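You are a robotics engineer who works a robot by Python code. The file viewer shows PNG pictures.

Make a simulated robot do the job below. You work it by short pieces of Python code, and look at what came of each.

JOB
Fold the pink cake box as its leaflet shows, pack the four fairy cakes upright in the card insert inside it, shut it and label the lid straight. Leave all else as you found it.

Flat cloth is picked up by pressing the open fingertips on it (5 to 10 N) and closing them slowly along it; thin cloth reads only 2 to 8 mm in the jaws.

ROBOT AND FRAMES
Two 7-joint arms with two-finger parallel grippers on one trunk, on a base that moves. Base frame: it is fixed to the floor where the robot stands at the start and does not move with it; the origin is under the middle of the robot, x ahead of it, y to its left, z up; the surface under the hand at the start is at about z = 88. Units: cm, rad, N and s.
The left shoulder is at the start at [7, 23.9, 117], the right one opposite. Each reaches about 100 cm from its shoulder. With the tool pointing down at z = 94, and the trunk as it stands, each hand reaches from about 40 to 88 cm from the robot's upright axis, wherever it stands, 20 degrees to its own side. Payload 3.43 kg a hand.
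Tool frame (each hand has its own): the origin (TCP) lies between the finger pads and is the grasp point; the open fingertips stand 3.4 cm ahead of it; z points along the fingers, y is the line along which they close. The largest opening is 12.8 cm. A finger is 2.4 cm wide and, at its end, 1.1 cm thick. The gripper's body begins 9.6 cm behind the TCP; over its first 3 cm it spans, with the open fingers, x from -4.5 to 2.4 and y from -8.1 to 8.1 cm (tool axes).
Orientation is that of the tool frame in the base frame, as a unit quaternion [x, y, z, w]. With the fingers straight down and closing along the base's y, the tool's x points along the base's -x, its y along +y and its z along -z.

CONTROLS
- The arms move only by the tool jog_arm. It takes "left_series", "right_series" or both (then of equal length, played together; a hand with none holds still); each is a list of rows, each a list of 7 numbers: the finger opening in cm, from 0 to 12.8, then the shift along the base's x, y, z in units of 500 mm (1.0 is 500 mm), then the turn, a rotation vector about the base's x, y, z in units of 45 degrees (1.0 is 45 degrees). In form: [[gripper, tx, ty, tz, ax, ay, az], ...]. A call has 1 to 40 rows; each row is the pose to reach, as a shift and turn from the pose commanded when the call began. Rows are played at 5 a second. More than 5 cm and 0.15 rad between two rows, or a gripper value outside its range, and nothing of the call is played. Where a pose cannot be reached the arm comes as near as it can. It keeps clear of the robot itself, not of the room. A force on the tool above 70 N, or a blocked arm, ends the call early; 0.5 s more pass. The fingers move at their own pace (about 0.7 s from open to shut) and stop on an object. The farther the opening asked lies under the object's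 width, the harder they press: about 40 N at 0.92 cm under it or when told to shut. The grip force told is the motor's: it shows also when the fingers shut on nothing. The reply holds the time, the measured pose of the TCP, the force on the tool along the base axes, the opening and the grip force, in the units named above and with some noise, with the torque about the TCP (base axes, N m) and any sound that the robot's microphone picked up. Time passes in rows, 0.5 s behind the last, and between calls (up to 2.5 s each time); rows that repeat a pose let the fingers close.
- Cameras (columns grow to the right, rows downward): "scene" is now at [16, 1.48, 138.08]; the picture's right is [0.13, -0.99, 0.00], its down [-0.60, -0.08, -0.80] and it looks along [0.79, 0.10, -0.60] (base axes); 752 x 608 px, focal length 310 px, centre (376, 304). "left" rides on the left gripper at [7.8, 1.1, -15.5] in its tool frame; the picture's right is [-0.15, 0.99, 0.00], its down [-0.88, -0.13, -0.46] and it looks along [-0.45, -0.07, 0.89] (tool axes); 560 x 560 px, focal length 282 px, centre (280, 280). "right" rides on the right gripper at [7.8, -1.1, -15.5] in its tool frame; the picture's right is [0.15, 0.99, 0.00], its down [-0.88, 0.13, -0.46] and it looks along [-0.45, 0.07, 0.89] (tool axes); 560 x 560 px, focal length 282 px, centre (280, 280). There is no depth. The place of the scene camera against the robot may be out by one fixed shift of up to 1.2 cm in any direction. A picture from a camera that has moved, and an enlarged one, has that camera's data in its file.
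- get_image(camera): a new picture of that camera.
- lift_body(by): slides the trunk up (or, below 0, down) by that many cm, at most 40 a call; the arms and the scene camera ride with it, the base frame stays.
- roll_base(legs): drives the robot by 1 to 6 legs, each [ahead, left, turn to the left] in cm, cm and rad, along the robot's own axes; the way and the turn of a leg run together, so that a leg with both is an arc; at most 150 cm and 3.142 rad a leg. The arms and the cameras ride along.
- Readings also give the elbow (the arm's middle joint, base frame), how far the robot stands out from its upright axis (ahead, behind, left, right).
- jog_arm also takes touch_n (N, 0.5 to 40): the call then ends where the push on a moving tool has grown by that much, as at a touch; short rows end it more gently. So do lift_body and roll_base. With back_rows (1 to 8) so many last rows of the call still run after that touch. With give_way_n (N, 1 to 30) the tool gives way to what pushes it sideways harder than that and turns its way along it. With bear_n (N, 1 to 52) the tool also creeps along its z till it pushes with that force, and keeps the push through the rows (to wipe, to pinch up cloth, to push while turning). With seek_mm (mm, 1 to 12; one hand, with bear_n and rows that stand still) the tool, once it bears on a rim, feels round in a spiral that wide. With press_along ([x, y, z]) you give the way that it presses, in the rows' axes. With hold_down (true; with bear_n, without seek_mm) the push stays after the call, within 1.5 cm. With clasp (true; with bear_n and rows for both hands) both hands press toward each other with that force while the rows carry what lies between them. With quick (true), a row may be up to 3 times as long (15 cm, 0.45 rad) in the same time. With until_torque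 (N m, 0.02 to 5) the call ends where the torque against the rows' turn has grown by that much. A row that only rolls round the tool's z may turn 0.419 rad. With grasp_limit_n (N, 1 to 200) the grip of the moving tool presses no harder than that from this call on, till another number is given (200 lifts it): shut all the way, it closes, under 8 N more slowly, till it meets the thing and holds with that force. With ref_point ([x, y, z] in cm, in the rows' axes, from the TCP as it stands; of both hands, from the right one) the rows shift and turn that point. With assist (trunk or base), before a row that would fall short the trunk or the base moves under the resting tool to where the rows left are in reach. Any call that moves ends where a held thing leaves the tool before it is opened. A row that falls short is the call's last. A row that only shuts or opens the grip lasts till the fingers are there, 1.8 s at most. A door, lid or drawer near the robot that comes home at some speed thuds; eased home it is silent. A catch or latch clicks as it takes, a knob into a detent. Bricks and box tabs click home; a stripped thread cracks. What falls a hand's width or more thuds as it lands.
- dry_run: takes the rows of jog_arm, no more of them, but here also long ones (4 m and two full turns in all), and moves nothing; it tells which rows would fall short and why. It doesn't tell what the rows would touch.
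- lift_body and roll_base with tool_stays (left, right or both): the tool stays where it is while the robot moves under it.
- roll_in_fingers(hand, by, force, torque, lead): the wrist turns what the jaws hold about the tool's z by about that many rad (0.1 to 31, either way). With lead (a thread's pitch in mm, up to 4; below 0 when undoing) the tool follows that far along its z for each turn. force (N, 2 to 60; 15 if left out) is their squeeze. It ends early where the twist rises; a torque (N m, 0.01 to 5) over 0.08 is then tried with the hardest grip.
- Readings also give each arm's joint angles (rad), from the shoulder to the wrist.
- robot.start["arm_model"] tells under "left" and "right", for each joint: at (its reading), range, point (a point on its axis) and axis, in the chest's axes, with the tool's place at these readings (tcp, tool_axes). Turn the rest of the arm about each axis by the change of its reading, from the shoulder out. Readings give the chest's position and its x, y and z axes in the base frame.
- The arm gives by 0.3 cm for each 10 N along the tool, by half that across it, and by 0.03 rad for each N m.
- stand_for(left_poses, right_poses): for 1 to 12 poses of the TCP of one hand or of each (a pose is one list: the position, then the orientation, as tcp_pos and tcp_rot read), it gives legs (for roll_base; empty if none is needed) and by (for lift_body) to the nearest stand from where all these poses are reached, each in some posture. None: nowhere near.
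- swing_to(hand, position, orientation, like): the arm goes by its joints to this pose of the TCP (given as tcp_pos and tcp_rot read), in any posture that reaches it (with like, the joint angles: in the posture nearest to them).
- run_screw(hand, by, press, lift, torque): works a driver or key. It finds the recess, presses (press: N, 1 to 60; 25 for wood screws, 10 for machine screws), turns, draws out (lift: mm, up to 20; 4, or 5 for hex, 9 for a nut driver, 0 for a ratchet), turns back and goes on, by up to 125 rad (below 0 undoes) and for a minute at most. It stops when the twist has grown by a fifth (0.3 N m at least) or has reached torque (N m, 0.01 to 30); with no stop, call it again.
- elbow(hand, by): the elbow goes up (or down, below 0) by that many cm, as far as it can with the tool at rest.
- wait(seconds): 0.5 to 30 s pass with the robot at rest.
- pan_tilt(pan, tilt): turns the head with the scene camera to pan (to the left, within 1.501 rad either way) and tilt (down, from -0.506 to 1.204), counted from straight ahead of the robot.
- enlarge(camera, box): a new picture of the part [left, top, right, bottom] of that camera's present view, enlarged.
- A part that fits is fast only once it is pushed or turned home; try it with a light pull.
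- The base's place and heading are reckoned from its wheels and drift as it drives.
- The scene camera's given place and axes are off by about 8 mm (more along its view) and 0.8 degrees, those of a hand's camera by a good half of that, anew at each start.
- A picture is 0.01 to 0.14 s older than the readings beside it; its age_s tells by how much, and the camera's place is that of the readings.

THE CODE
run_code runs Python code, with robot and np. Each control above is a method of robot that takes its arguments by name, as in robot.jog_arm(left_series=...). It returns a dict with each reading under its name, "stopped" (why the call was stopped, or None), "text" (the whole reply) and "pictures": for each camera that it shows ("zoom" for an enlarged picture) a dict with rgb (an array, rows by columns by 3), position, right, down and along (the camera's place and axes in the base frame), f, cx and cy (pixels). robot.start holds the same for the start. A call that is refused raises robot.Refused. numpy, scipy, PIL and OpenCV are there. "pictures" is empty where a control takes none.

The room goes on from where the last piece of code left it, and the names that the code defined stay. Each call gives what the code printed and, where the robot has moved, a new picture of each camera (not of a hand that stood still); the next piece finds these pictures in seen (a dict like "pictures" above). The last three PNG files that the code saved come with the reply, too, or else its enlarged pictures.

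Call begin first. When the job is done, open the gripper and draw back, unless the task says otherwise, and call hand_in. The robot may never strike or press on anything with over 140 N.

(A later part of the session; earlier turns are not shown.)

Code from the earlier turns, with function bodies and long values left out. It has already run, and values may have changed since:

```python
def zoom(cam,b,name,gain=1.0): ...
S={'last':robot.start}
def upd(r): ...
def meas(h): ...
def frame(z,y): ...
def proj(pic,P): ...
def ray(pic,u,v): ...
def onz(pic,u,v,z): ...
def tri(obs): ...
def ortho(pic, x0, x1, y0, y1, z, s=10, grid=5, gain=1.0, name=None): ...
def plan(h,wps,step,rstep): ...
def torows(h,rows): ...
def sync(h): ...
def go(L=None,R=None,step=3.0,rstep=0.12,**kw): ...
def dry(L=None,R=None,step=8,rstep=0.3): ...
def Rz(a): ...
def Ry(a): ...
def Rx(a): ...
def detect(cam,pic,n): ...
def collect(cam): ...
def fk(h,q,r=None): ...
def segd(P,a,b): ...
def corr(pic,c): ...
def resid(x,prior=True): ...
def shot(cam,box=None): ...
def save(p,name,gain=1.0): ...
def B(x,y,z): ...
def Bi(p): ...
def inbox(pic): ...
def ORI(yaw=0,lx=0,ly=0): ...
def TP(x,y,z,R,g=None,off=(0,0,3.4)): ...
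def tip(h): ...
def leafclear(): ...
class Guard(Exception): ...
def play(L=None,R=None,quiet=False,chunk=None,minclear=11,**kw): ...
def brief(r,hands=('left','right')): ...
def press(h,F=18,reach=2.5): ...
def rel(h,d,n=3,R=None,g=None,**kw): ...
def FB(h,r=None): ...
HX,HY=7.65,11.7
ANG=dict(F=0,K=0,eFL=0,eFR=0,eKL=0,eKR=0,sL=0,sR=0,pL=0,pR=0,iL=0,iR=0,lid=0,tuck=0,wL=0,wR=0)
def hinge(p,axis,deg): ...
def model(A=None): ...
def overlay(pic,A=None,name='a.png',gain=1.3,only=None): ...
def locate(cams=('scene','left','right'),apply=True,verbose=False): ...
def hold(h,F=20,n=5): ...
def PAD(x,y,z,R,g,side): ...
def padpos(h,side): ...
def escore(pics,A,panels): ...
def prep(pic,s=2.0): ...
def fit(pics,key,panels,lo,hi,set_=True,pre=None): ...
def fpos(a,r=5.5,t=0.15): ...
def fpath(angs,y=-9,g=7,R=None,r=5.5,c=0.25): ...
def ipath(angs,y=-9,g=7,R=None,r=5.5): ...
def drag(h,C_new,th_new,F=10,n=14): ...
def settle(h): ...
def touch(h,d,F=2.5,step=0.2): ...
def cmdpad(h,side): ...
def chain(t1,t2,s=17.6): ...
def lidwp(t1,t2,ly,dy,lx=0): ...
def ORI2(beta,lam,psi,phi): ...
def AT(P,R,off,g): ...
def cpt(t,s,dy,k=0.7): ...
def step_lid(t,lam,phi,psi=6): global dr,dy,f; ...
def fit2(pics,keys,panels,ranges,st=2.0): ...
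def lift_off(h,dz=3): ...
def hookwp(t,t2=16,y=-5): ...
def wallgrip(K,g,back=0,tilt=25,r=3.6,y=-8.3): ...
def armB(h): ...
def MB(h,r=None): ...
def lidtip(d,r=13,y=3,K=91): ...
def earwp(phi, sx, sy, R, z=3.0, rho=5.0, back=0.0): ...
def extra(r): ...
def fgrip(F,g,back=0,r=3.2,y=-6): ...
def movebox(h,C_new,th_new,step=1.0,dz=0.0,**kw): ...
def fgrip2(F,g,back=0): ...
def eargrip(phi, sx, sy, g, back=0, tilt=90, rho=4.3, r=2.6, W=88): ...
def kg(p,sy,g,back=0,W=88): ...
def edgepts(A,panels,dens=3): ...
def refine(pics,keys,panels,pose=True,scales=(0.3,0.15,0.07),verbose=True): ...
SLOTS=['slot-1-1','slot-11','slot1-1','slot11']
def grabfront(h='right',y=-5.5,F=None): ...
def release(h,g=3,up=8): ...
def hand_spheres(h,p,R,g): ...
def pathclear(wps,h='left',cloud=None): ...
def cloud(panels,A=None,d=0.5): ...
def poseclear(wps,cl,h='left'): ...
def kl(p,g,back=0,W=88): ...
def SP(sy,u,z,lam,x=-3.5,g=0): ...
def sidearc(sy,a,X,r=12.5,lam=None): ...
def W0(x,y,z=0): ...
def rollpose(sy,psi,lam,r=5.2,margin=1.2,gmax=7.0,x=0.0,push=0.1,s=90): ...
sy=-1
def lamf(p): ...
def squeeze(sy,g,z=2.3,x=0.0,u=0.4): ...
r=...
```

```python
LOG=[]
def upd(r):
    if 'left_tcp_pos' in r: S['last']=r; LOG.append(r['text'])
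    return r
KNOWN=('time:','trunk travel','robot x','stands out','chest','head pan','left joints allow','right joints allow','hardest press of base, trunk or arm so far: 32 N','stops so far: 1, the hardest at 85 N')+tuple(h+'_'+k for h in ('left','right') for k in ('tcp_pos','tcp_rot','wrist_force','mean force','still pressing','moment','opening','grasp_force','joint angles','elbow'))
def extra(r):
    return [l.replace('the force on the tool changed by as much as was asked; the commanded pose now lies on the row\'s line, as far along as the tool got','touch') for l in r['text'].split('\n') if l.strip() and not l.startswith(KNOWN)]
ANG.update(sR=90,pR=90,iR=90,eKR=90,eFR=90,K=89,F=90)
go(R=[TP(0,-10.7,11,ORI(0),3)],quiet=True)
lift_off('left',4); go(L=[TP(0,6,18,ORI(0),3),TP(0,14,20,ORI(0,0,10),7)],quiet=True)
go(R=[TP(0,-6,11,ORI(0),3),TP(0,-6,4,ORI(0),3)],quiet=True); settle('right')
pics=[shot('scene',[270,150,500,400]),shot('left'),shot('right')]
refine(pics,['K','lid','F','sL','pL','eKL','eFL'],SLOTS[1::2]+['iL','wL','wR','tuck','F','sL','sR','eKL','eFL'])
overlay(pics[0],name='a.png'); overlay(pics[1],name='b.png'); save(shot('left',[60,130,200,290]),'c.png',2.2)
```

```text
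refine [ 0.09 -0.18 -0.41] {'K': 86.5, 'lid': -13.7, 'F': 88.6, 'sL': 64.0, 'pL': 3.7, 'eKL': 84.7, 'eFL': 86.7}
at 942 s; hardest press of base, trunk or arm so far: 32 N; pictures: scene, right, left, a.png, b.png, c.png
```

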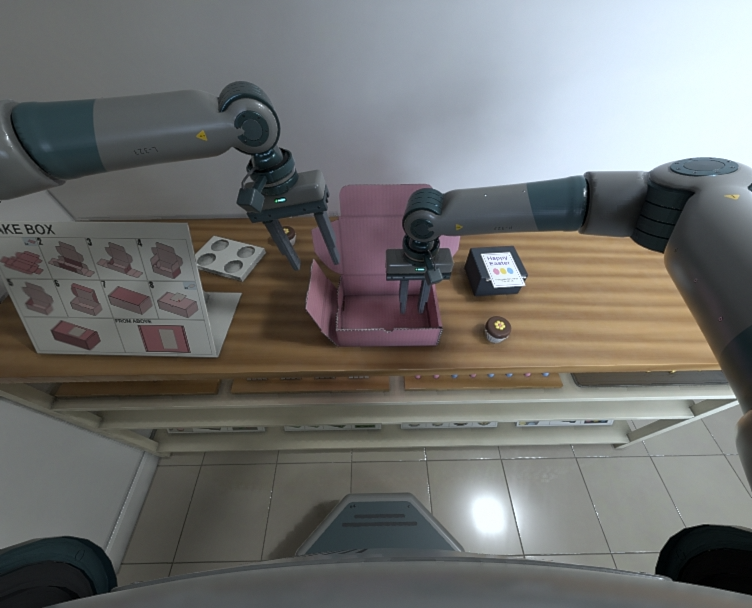

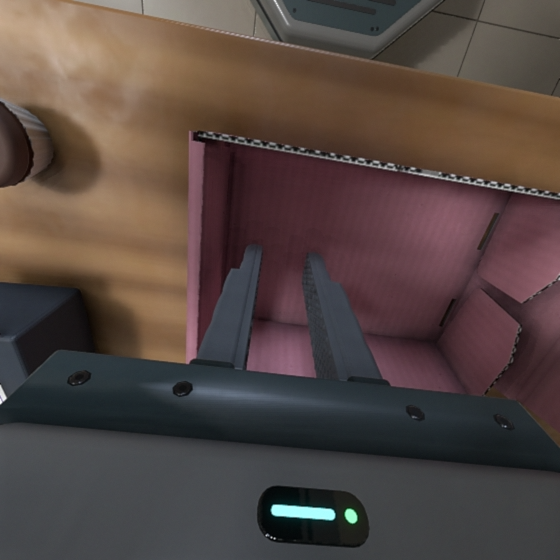

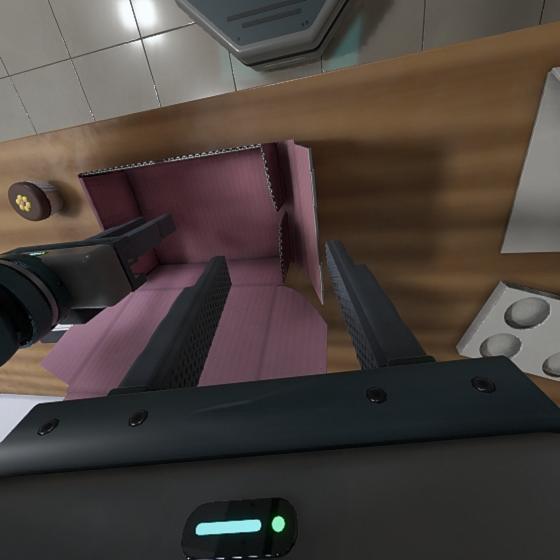

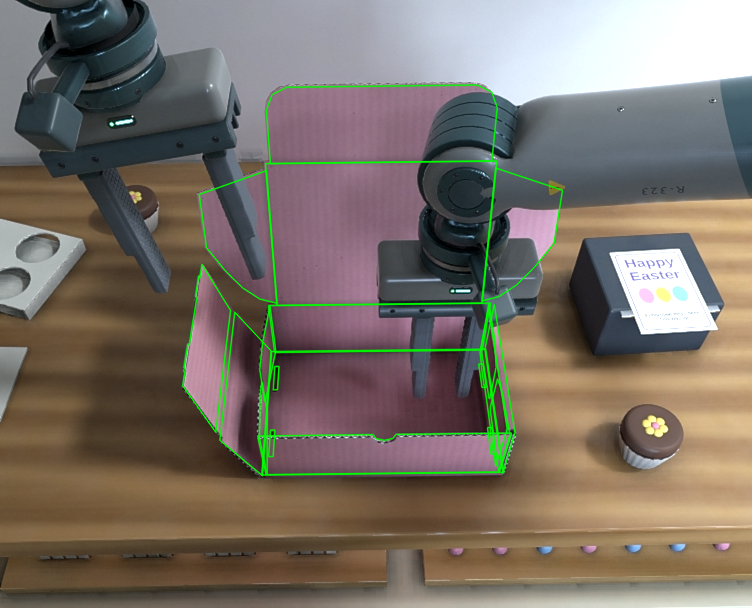

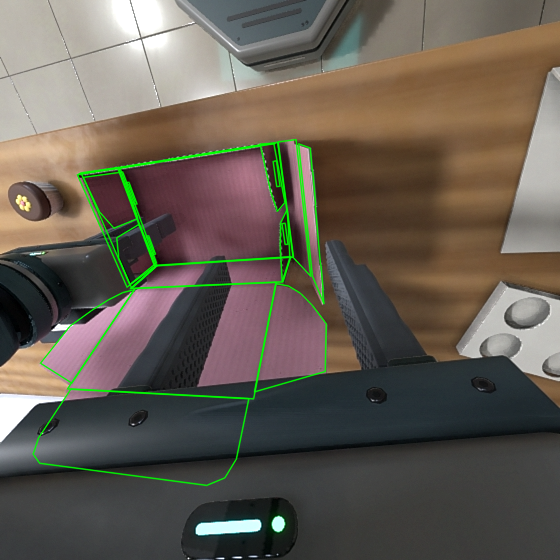

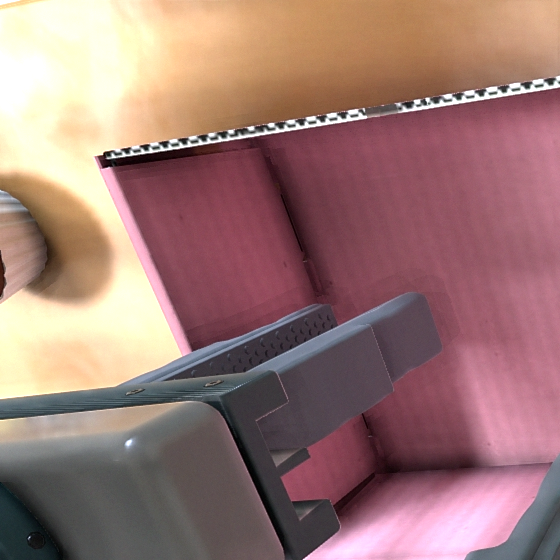

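```python
go(R=[TP(0,-6,1.3,ORI(0),3)],quiet=True); touch('right',[0,0,-2]); hold('right',25)
sy=1
pre=[TP(0,22,18,ORI(0,0,10),7),rollpose(sy,-25,12,s=60)]
print(pathclear(pre))
go(L=pre); print(settle('left'))
def lamf(p): return float(np.interp(p,[80,110,155],[12,12,0]))
ok=True
for ps in ([(-15,68),(-5,78),(5,86)],[(15,90),(28,90),(40,90)],[(52,90),(64,90)],[(76,90),(88,90)]):
    r=go(L=[rollpose(sy,p,12,s=s,margin=1.5) for p,s in ps],step=0.8,touch_n=12)
    if r['stopped']: ok=False; break
save(shot('left'),'b.png',1.7)
if ok:
  for ps in ([96,104],[112,120],[128,134],[140,146],[152,158]):
    r=go(L=[rollpose(sy,p,lamf(p),margin=0.8) for p in ps],step=0.5,touch_n=14)
    if r['stopped']: break
save(shot('scene',[290,230,440,370]),'a.png',1.4); save(shot('right',[360,150,560,400]),'c.png',1.8)
```

```text
| stopped in row 8 (right hand): touch
[]
right tip [ 0.19 -5.78  0.27] z [ 0.01 -0.   -1.  ] y [ 0.  1. -0.] F [-3.6 -3.2 26.1] open 3.0 grip 0.0 q [ 1.4  0.4 -1.8  1.7 -1.8  1.3 -1.8] 
5.4
left tip [-0.17 22.29 10.8 ] z [-0.   -0.21 -0.98] y [ 0.01  0.98 -0.21] F [ 0.8 -0.5 -0.6] open 7.01 grip 0.1 q [ 1.4  0.8 -1.7  1.8 -1.6  1.2 -2.1] leaf [29.5, 15.4, 13.6]
[-0.17 -0.14  0.12]
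left tip [ 0.04 16.16 12.49] z [ 0.   -0.21 -0.98] y [ 0.    0.98 -0.21] F [-0.7  0.8 -0.2] open 7.0 grip 0.1 q [ 1.5  0.7 -1.6  1.8 -1.6  1.3 -2. ] leaf [27.0, 18.5, 19.6]
left tip [ 0.31 12.35 11.31] z [-0.   -0.21 -0.98] y [-0.    0.98 -0.21] F [0.3 3.  0. ] open 7.0 grip 0.1 q [ 1.4  0.6 -1.7  1.8 -1.6  1.3 -1.9] leaf [25.3, 18.9, 22.9]
left tip [ 0.15 10.31  9.67] z [ 0.   -0.21 -0.98] y [-0.01  0.98 -0.21] F [1.7 0.6 3.1] open 6.26 grip 0.0 q [ 1.4  0.6 -1.7  1.8 -1.7  1.2 -1.9] leaf [23.9, 18.4, 24.6]
left tip [0.17 9.94 7.38] z [-0.   -0.22 -0.98] y [-0.01  0.98 -0.22] F [-0.5 -0.6  2. ] open 7.04 grip 0.0 q [ 1.4  0.6 -1.7  1.8 -1.7  1.2 -1.9] leaf [23.1, 17.4, 24.3]
left tip [0.16 9.53 6.11] z [-0.   -0.21 -0.98] y [-0.01  0.98 -0.21] F [ 0.1 -0.1  2.1] open 6.32 grip 0.6 q [ 1.4  0.5 -1.7  1.8 -1.7  1.2 -1.9] leaf [22.6, 16.9, 24.5]
left tip [0.28 9.76 4.92] z [-0.   -0.17 -0.99] y [-0.    0.99 -0.17] F [-1.1 -0.9  1.9] open 5.84 grip 0.6 q [ 1.4  0.5 -1.7  1.7 -1.7  1.2 -1.9] leaf [22.0, 16.8, 25.2]
left tip [0.26 9.88 4.1 ] z [-0.   -0.11 -0.99] y [-0.    0.99 -0.11] F [-0.5 -1.4  2.6] open 5.16 grip 1.0 q [ 1.4  0.5 -1.7  1.7 -1.8  1.3 -1.9] leaf [21.3, 17.0, 26.5]
left tip [ 0.22 10.37  3.5 ] z [-0.   -0.05 -1.  ] y [-0.    1.   -0.05] F [ 0.4 -1.5  1.6] open 4.45 grip 0.6 q [ 1.4  0.5 -1.7  1.7 -1.8  1.3 -1.9] leaf [21.0, 17.2, 27.4]
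left tip [ 0.17 10.79  2.98] z [-0.   -0.01 -1.  ] y [-0.    1.   -0.01] F [ 0.5 -0.8  2.1] open 3.61 grip 1.0 q [ 1.4  0.4 -1.8  1.7 -1.8  1.3 -1.8] leaf [20.7, 17.3, 27.9]
at 965 s; hardest press of base, trunk or arm so far: 32 N; pictures: scene, right, left, b.png, a.png, c.png
```

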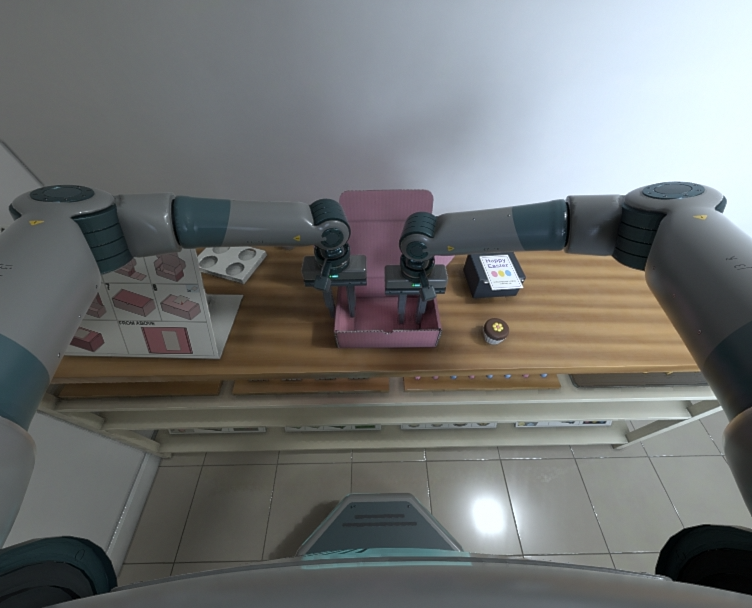

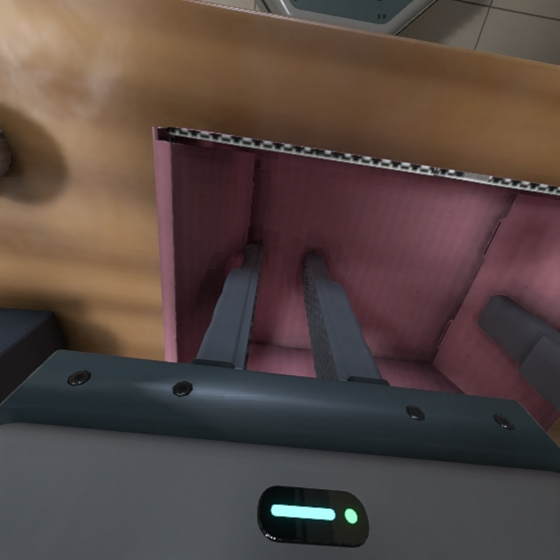

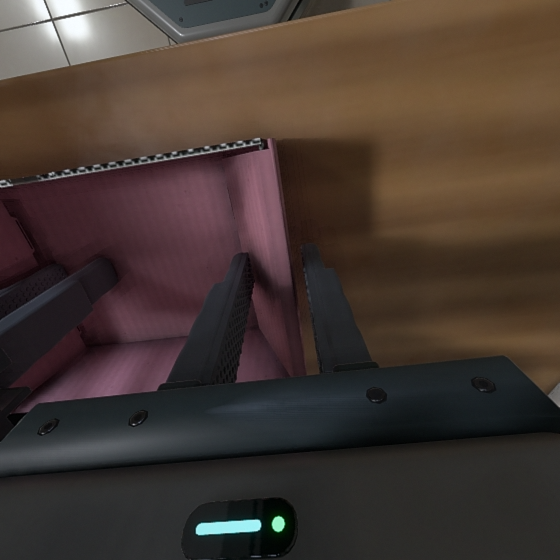

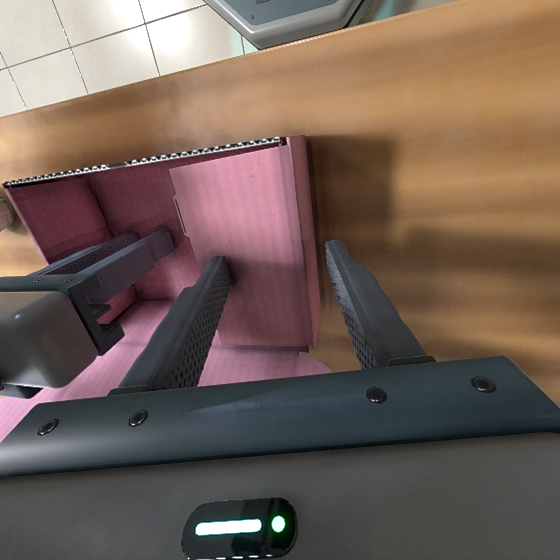

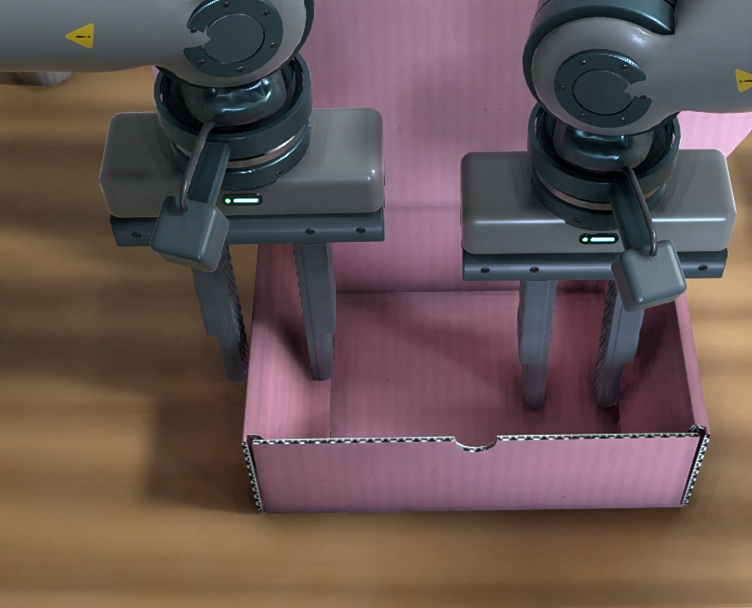

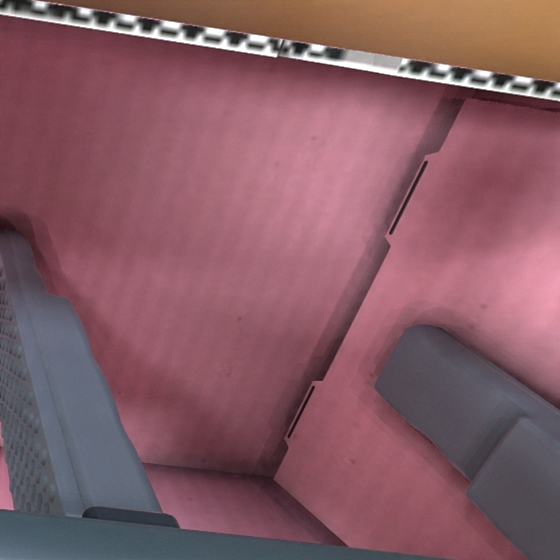

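```python
r=go(L=[rollpose(sy,p,0,margin=0.6) for p in (163,167)],step=0.5,touch_n=14)
ims=[]
for g,u,lim in ((1.6,0.5,20),(1.1,0.4,20),(0.7,0.4,22),(0.3,0.4,26)):
    r=go(L=[squeeze(sy,g,u=u,z=1.8)]*5,grasp_limit_n=lim)
    ims.append(shot('right',[460,190,560,290])['rgb'])
save(np.vstack([np.hstack(ims[:2]),np.hstack(ims[2:])]),'a.png',1.9)
print(r['text'])
```

```text
left tip [ 0.19 10.8   2.72] z [-0.   -0.01 -1.  ] y [-0.    1.   -0.01] F [ 0.7 -4.3  5.9] open 2.77 grip 1.8 q [ 1.4  0.4 -1.8  1.7 -1.8  1.3 -1.8] leaf [20.6, 17.1, 27.7]
  ! left off by 1.08 cm 0.022 rad
left tip [ 0.34 10.76  2.76] z [ 0.   -0.02 -1.  ] y [-0.    1.   -0.02] F [-3.9 -7.9 21.2] open 2.31 grip 17.1 q [ 1.4  0.4 -1.8  1.7 -1.8  1.3 -1.9] leaf [20.9, 17.3, 27.6]
  ! left off by 1.10 cm 0.026 rad
left tip [ 0.33 10.77  2.75] z [ 0.   -0.03 -1.  ] y [-0.    1.   -0.03] F [ -1.6 -10.4  17.7] open 2.29 grip 19.3 q [ 1.4  0.4 -1.8  1.7 -1.8  1.3 -1.9] leaf [21.0, 17.3, 27.5]
  ! left off by 1.10 cm 0.026 rad
left tip [ 0.33 10.78  2.75] z [ 0.   -0.03 -1.  ] y [ 0.    1.   -0.03] F [ -1.7 -11.4  18.8] open 2.29 grip 19.0 q [ 1.4  0.4 -1.8  1.7 -1.8  1.3 -1.9] leaf [21.0, 17.2, 27.5]
  ! left off by 1.09 cm 0.029 rad
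left tip [ 0.35 10.78  2.75] z [ 0.   -0.03 -1.  ] y [ 0.    1.   -0.03] F [ -1.5 -10.3  18.9] open 2.27 grip 22.5 q [ 1.4  0.4 -1.8  1.7 -1.8  1.3 -1.9] leaf [21.0, 17.2, 27.5]
time: 970.3
left_tcp_pos: [53.98, -9.34, 94.18]
left_tcp_rot: [-0.043, 0.999, -0.014, 0.003]
left_wrist_force: [-0.6, -10.4, 18.9]
left_mean force: [-0.82, -10.92, 18.49]
left_moment: [-0.69, 0.45, -0.07]
left_opening: 2.27
left_grasp_force: 22.5
left_joint angles: [1.372, 0.443, -1.759, 1.686, -1.782, 1.297, -1.861]
left_elbow: [38.68, 20.23, 126.97]
right_tcp_pos: [55.2, -25.93, 91.63]
right_tcp_rot: [-0.043, 0.999, 0.001, 0.003]
right_wrist_force: [-1.9, 1.0, 23.7]
right_mean force: [-1.37, 0.83, 24.41]
right_still pressing with: 25
right_moment: [-0.06, 0.1, 0.0]
right_opening: 3.04
right_grasp_force: 0.0
right_joint angles: [1.363, 0.408, -1.813, 1.655, -1.803, 1.265, -1.829]
right_elbow: [46.42, -56.79, 125.82]
left joints allow a turn about the tool's z of: [1.047, -5.236]
trunk travel left (down, up): [-83.2, 10.8]
robot x, y, heading: [-3.45, -23.04, 0.088]
stands out: [63.2, 29.9, 46.6, 45.8]
chest position: [-3.41, -23.24, 135.18]
chest axes: [[0.9958, 0.0921, -0.0006], [-0.0921, 0.9958, 0.0011], [0.0007, -0.001, 1.0]]
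head pan, tilt: [0.0, 0.918]
hardest press of base, trunk or arm so far: 32 N
stops so far: 1, the hardest at 85 N
at 970 s; hardest press of base, trunk or arm so far: 32 N; pictures: scene, left, a.png
```

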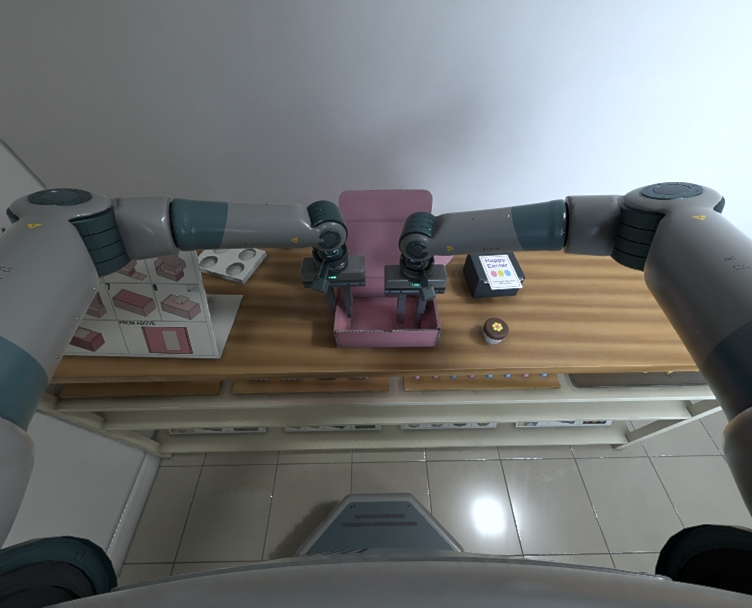

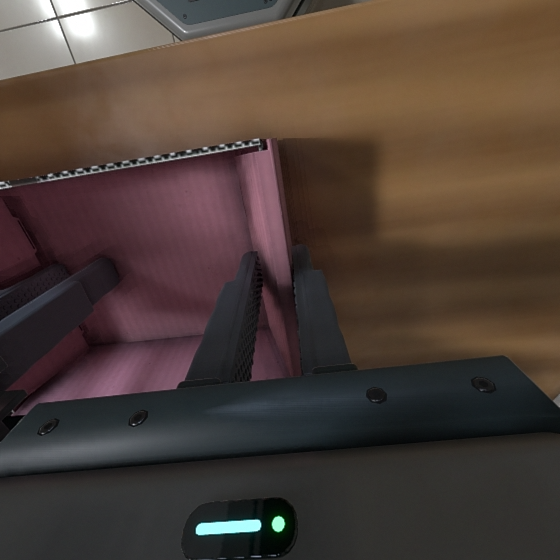

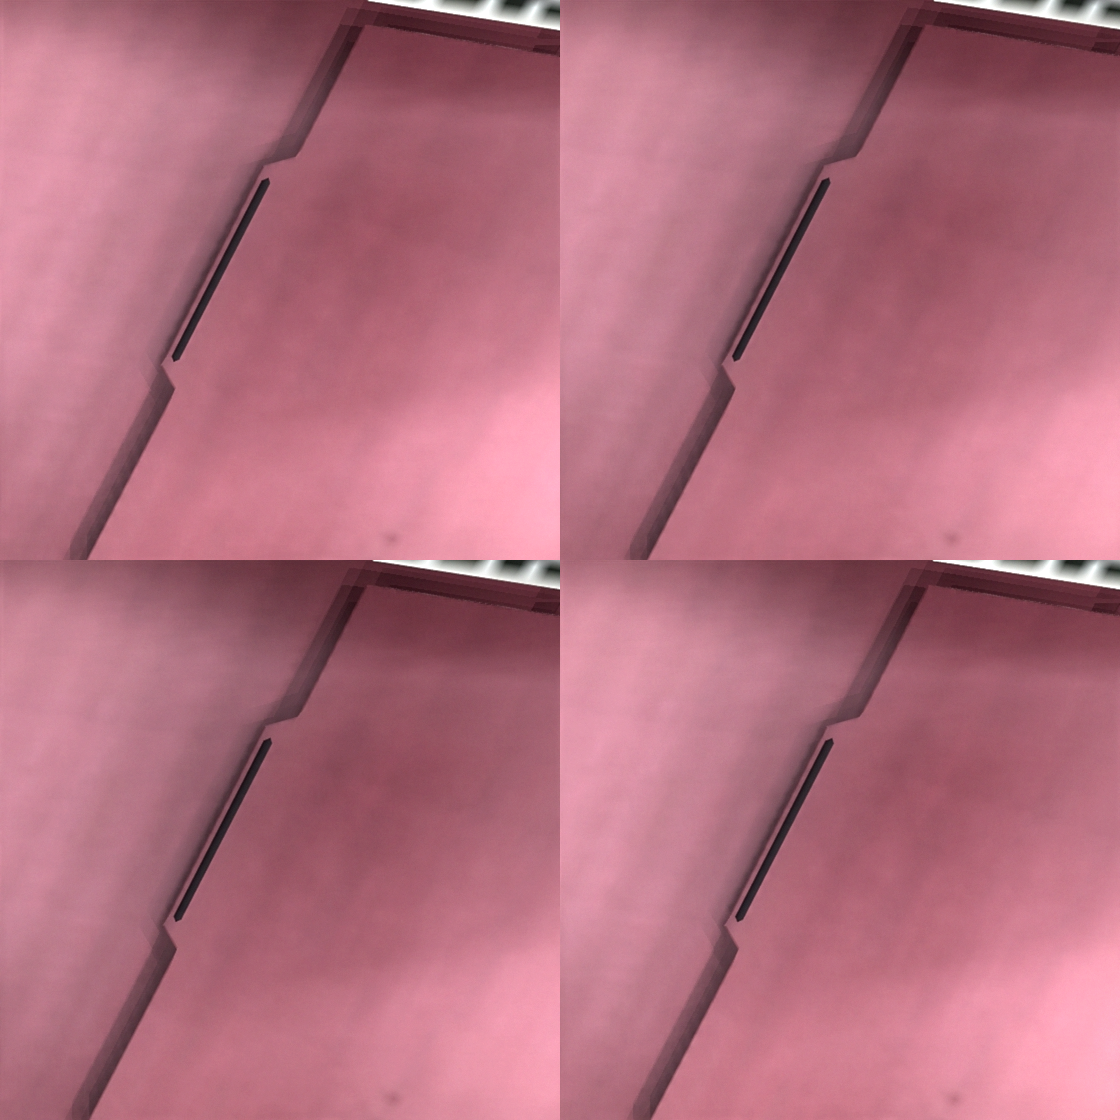

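```python
ims=[]
r=go(L=[squeeze(sy,1.9,u=0.8,z=2.85)]*5,grasp_limit_n=20)
for g,u,z in ((1.5,0.65,2.9),(1.1,0.55,2.9),(0.75,0.45,2.9),(0.4,0.4,2.9)):
    r=go(L=[squeeze(sy,g,u=u,z=z)]*5,grasp_limit_n=22)
    ims.append(shot('right',[460,190,560,290])['rgb'])
save(np.vstack([np.hstack(ims[:2]),np.hstack(ims[2:])]),'a.png',1.9)
```

```text
left tip [ 0.34 10.79  2.76] z [ 0.   -0.02 -1.  ] y [-0.    1.   -0.02] F [-0.  -3.8 -3.1] open 2.29 grip 17.0 q [ 1.4  0.4 -1.8  1.7 -1.8  1.3 -1.8] leaf [20.8, 17.3, 27.9]
left tip [ 0.29 10.77  2.77] z [ 0.   -0.02 -1.  ] y [-0.    1.   -0.02] F [ 0.2 -5.9 -1.6] open 2.01 grip 19.2 q [ 1.4  0.4 -1.8  1.7 -1.8  1.3 -1.8] leaf [20.9, 17.3, 27.6]
left tip [ 0.22 11.03  2.85] z [-0.   -0.02 -1.  ] y [-0.    1.   -0.02] F [-0.1 -5.3 -1.4] open 1.71 grip 18.9 q [ 1.4  0.4 -1.8  1.7 -1.8  1.3 -1.9] leaf [20.9, 17.2, 27.5]
left tip [ 0.16 11.18  2.94] z [-0.   -0.02 -1.  ] y [-0.    1.   -0.02] F [-0.5 -4.  -2. ] open 1.41 grip 17.7 q [ 1.4  0.4 -1.8  1.7 -1.8  1.3 -1.9] leaf [20.9, 17.2, 27.4]
left tip [ 0.28 11.29  2.75] z [-0.   -0.01 -1.  ] y [-0.    1.   -0.01] F [-0.3 -2.   1.4] open 0.93 grip 19.4 q [ 1.4  0.4 -1.8  1.7 -1.8  1.3 -1.9] leaf [21.0, 17.2, 27.3]
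at 979 s; hardest press of base, trunk or arm so far: 32 N; pictures: scene, left, a.png
```

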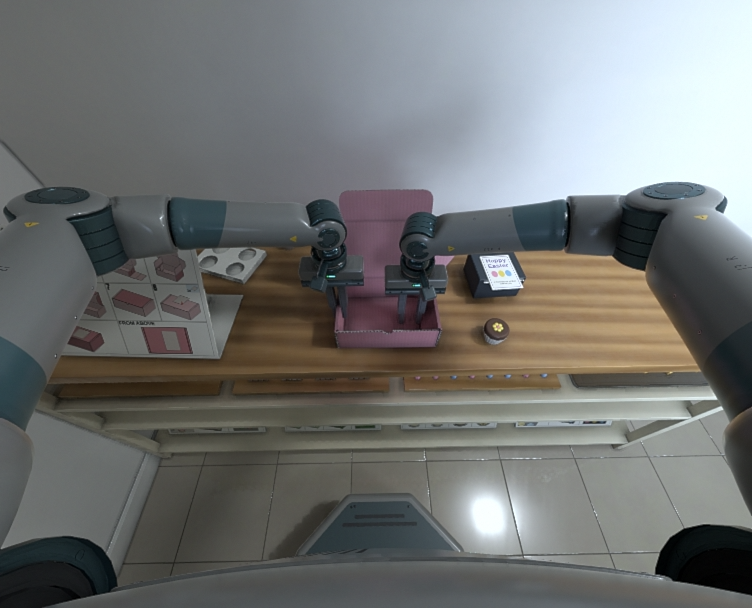

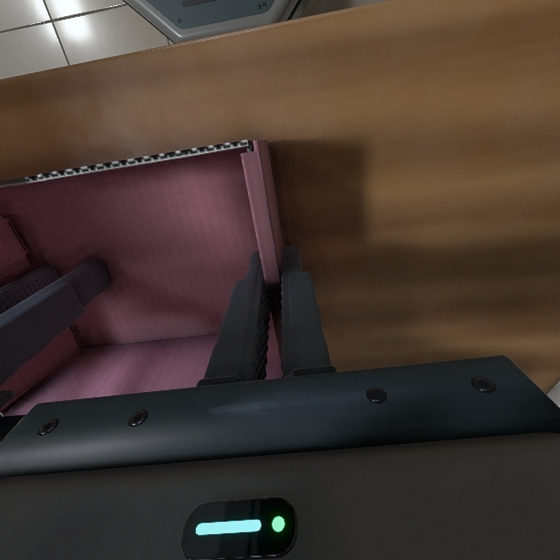

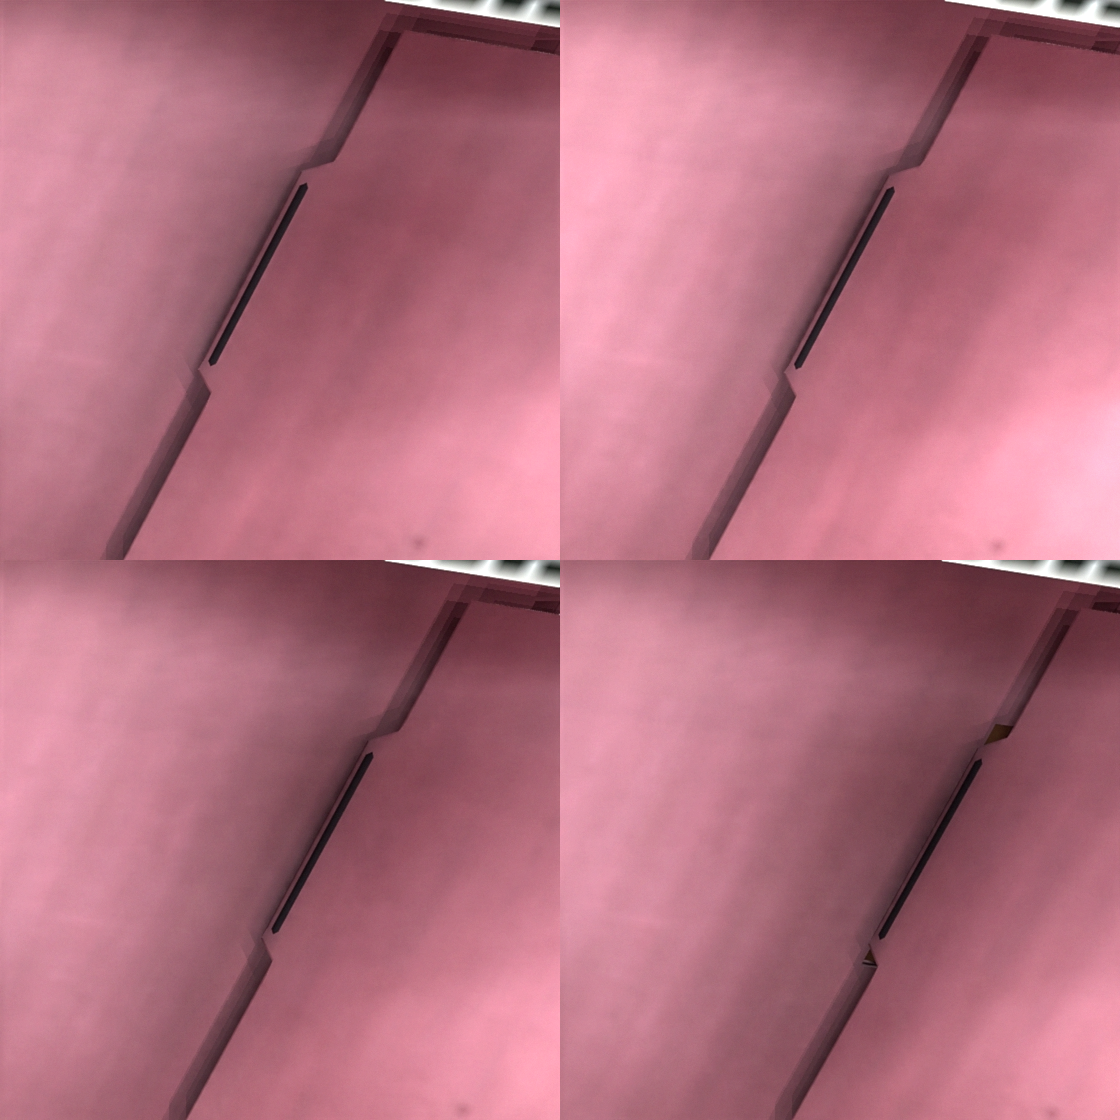

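```python
ims=[]
for g,u,z in ((0.2,0.35,2.8),(0.2,0.35,2.5),(0.2,0.35,2.2),(0.2,0.35,1.9)):
    r=go(L=[squeeze(sy,g,u=u,z=z)]*5,grasp_limit_n=24)
    ims.append(shot('right',[505,205,560,275])['rgb'])
save(np.vstack([np.hstack(ims[:2]),np.hstack(ims[2:])]),'a.png',2.0)
save(shot('scene',[325,315,365,350]),'b.png',1.4)
```

```text
left tip [ 0.27 11.33  2.75] z [-0.01 -0.   -1.  ] y [-0.  1. -0.] F [-2.  -0.2  0.4] open 0.86 grip 21.9 q [ 1.4  0.4 -1.8  1.7 -1.8  1.3 -1.9] leaf [20.9, 17.3, 27.4]
left tip [ 0.28 11.33  2.74] z [-0. -0. -1.] y [-0.  1. -0.] F [-0.7  0.7  7.3] open 0.89 grip 21.7 q [ 1.4  0.4 -1.8  1.7 -1.8  1.3 -1.9] leaf [20.9, 17.3, 27.4]
left tip [ 0.3  11.34  2.72] z [-0.  0. -1.] y [-0.  1.  0.] F [-4.7  1.1 13.6] open 0.89 grip 22.0 q [ 1.4  0.4 -1.8  1.7 -1.8  1.3 -1.9] leaf [20.9, 17.2, 27.4]
left tip [ 0.29 11.39  2.79] z [ 0.  0. -1.] y [-0.  1.  0.] F [-1.5  1.7 20.3] open 0.9 grip 22.6 q [ 1.4  0.4 -1.8  1.7 -1.8  1.3 -1.9] leaf [20.9, 17.2, 27.4]
at 983 s; hardest press of base, trunk or arm so far: 32 N; pictures: scene, a.png, b.png
```

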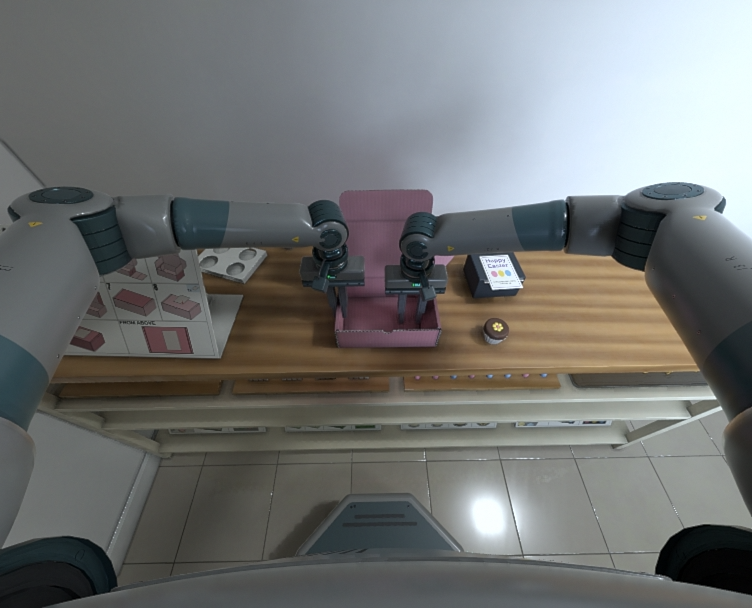

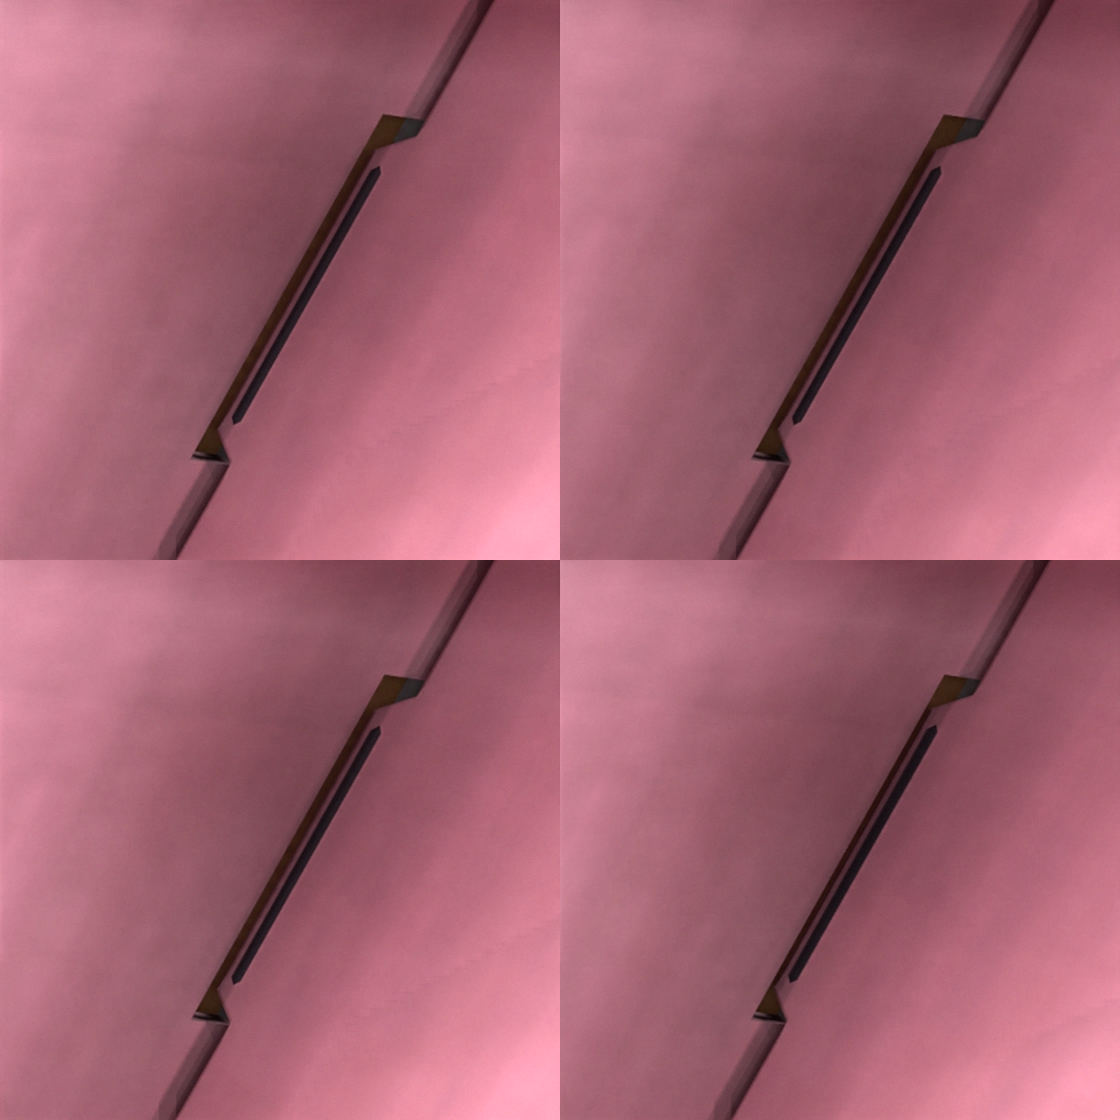

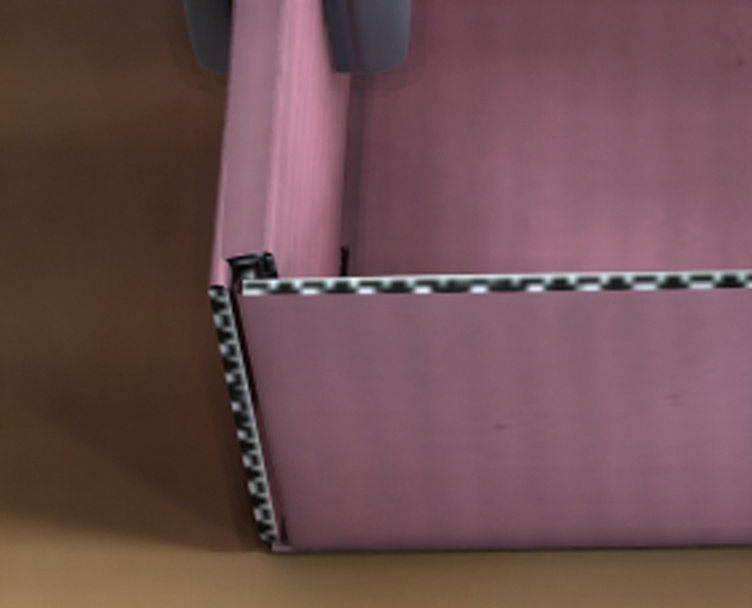

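```python
ims=[]
r=go(L=[squeeze(sy,0.2,u=0.35,z=2.5),squeeze(sy,1.6,u=0.4,z=2.7),squeeze(sy,2.0,u=0.4,z=2.7),squeeze(sy,2.0,u=0.4,z=8.6),squeeze(sy,0,u=0.7,z=8.6),squeeze(sy,0,u=0.7,z=8.2)],step=3)
ims.append(shot('right',[505,205,560,275])['rgb'])
r=touch('left',[0,0,-1.5],F=4,step=0.3); print(tip('left'))
for dz in (-0.4,-0.3,-0.3):
    r=rel('left',[0,0,dz],n=3); print(tip('left'),FB('left'))
    ims.append(shot('right',[505,205,560,275])['rgb'])
save(np.vstack([np.hstack(ims[:2]),np.hstack(ims[2:])]),'a.png',2.0)
save(shot('scene',[325,315,365,350]),'b.png',1.4)
```

```text
left tip [ 0.26 11.02  8.15] z [-0. -0. -1.] y [-0.  1. -0.] F [ 0.2  0.3 -0.5] open 0.0 grip 30.9 q [ 1.5  0.4 -1.7  1.7 -1.7  1.4 -1.8] leaf [22.6, 19.4, 27.8]
  | heard: click, click | stopped in row 5 (left hand): touch
[ 0.3  11.04  7.64]
[ 0.17 11.1   7.58] [-2.1  0.8  8.5]
[ 0.17 11.09  7.54] [-3.5  0.1 13.4]
[ 0.29 10.92  7.5 ] [-3.9  1.1 19. ]
at 989 s; hardest press of base, trunk or arm so far: 32 N; pictures: scene, left, a.png, b.png
```

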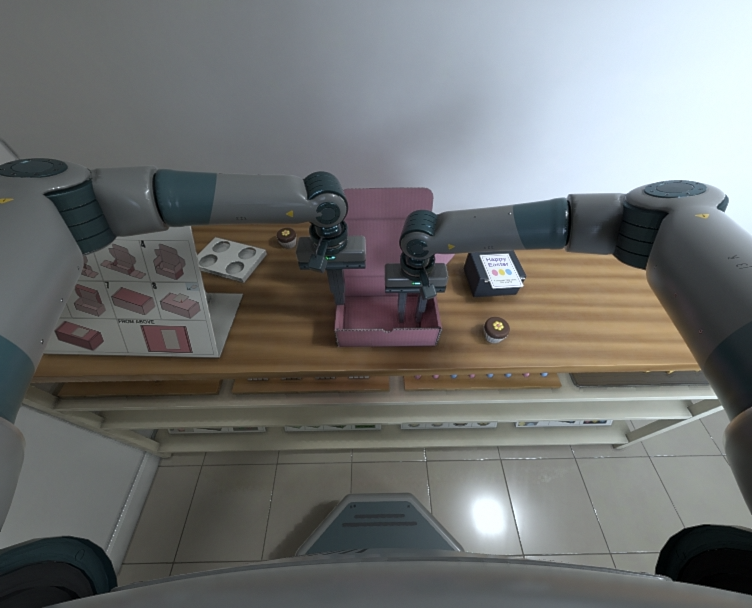

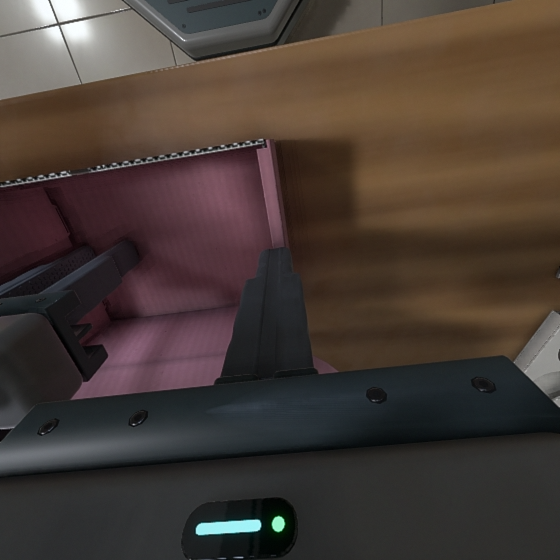

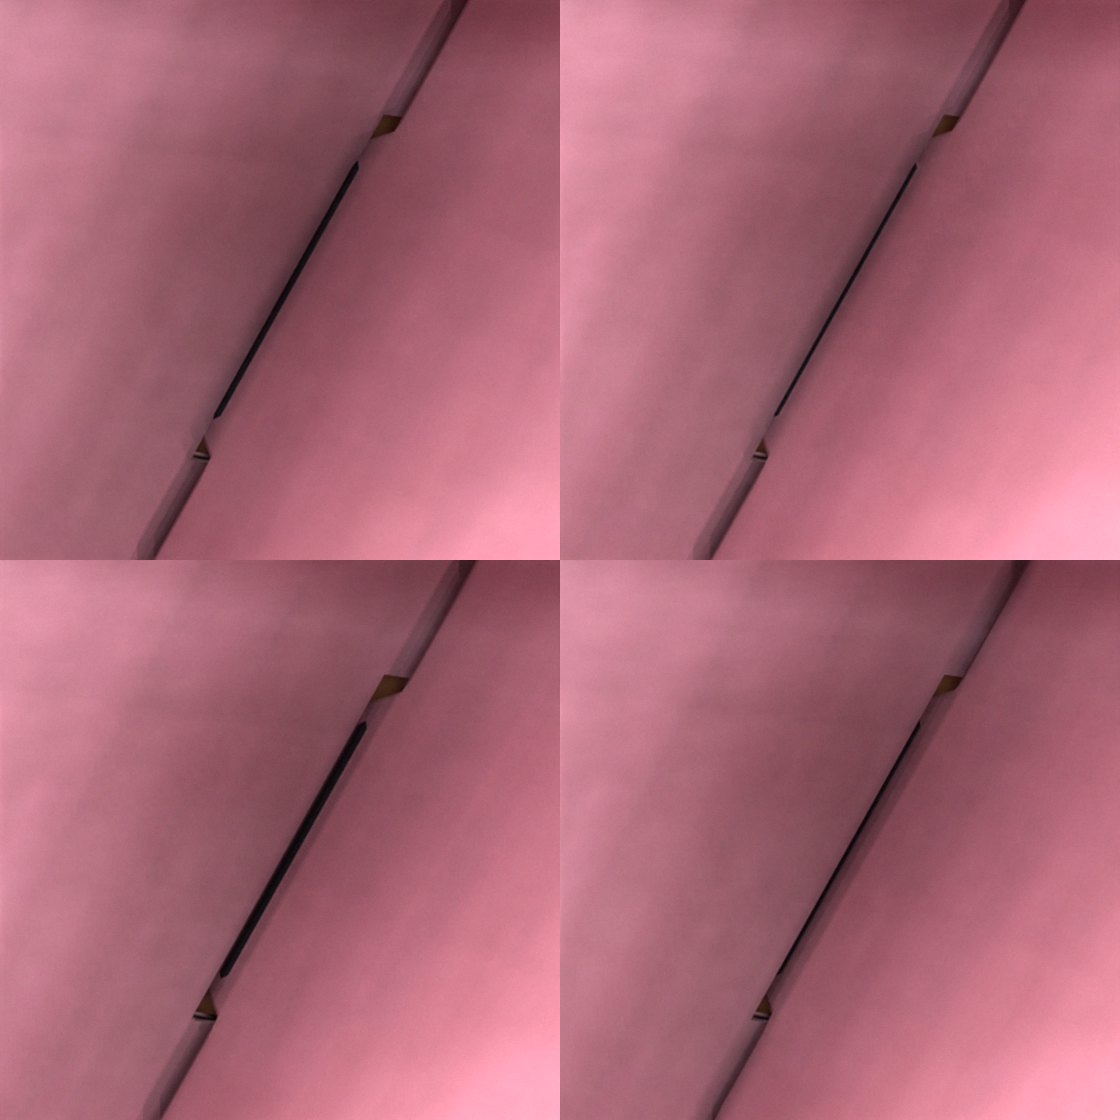

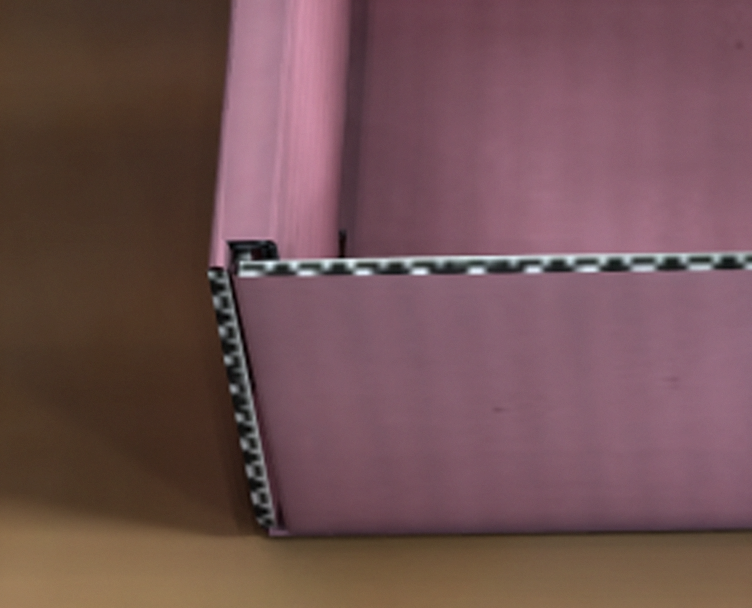

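```python
r=upd(robot.wait(seconds=8)); print(extra(r))
ANG.update(sL=90,pL=90,iL=90,eKL=90,eFL=90,K=89,F=90)
lift_off('left',3)
go(L=[TP(0,6.5,10.5,ORI(0),3),TP(0,6.5,1.3,ORI(0),3)],quiet=True); touch('left',[0,0,-2]); hold('left',25)
sync('right')
go(R=[TP(0.2,-5.0,1.2,ORI(0),3),TP(0.2,-3.5,3,ORI(0,0,-10),1),TP(0.2,-4,10,ORI(0,0,-15),1),TP(0,-9.5,12,ORI(0,0,-12),7)],step=1.2,quiet=True)
print(settle('right'))
ANG.update(sR=87,pR=75,iR=75)
pics=[shot('scene',[330,230,480,370]),shot('left'),shot('right')]
fit2(pics,['sR','iR'],['iR'],[(80,90),(30,95)])
overlay(pics[0],name='a.png',only=['iR','sR','F','K','base']); overlay(pics[1],name='b.png',only=['iR','sR','F','K','base'],gain=1.8)
```

```text
[]
  ! left off by 2.67 cm 0.110 rad
left tip [0.37 5.76 3.95] z [ 0.02 -0.11 -0.99] y [ 0.    0.99 -0.11] F [-3.   3.9 54.7] open 2.98 grip 0.0 q [ 1.4  0.4 -1.7  1.7 -1.8  1.3 -1.8] leaf [20.3, 18.2, 30.6]
Traceback (most recent call last):
  File "code87", line 5, in <module>
    go(L=[TP(0,6.5,10.5,ORI(0),3),TP(0,6.5,1.3,ORI(0),3)],quiet=True); touch('left',[0,0,-2]); hold('left',25)
    ~~^^^^^^^^^^^^^^^^^^^^^^^^^^^^^^^^^^^^^^^^^^^^^^^^^^^^^^^^^^^^^^^
  File "code6", line 65, in go
    return play(plan('left',L,step,rstep) if L else None, plan('right',R,step,rstep) if R else None,**kw)
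  File "code16", line 46, in play
    if bad: brief(r,list(seq)); raise Guard('fell short')
                                ^^^^^^^^^^^^^^^^^^^^^^^^^
Guard: fell short
at 1001 s; hardest press of base, trunk or arm so far: 32 N; pictures: scene, left
```

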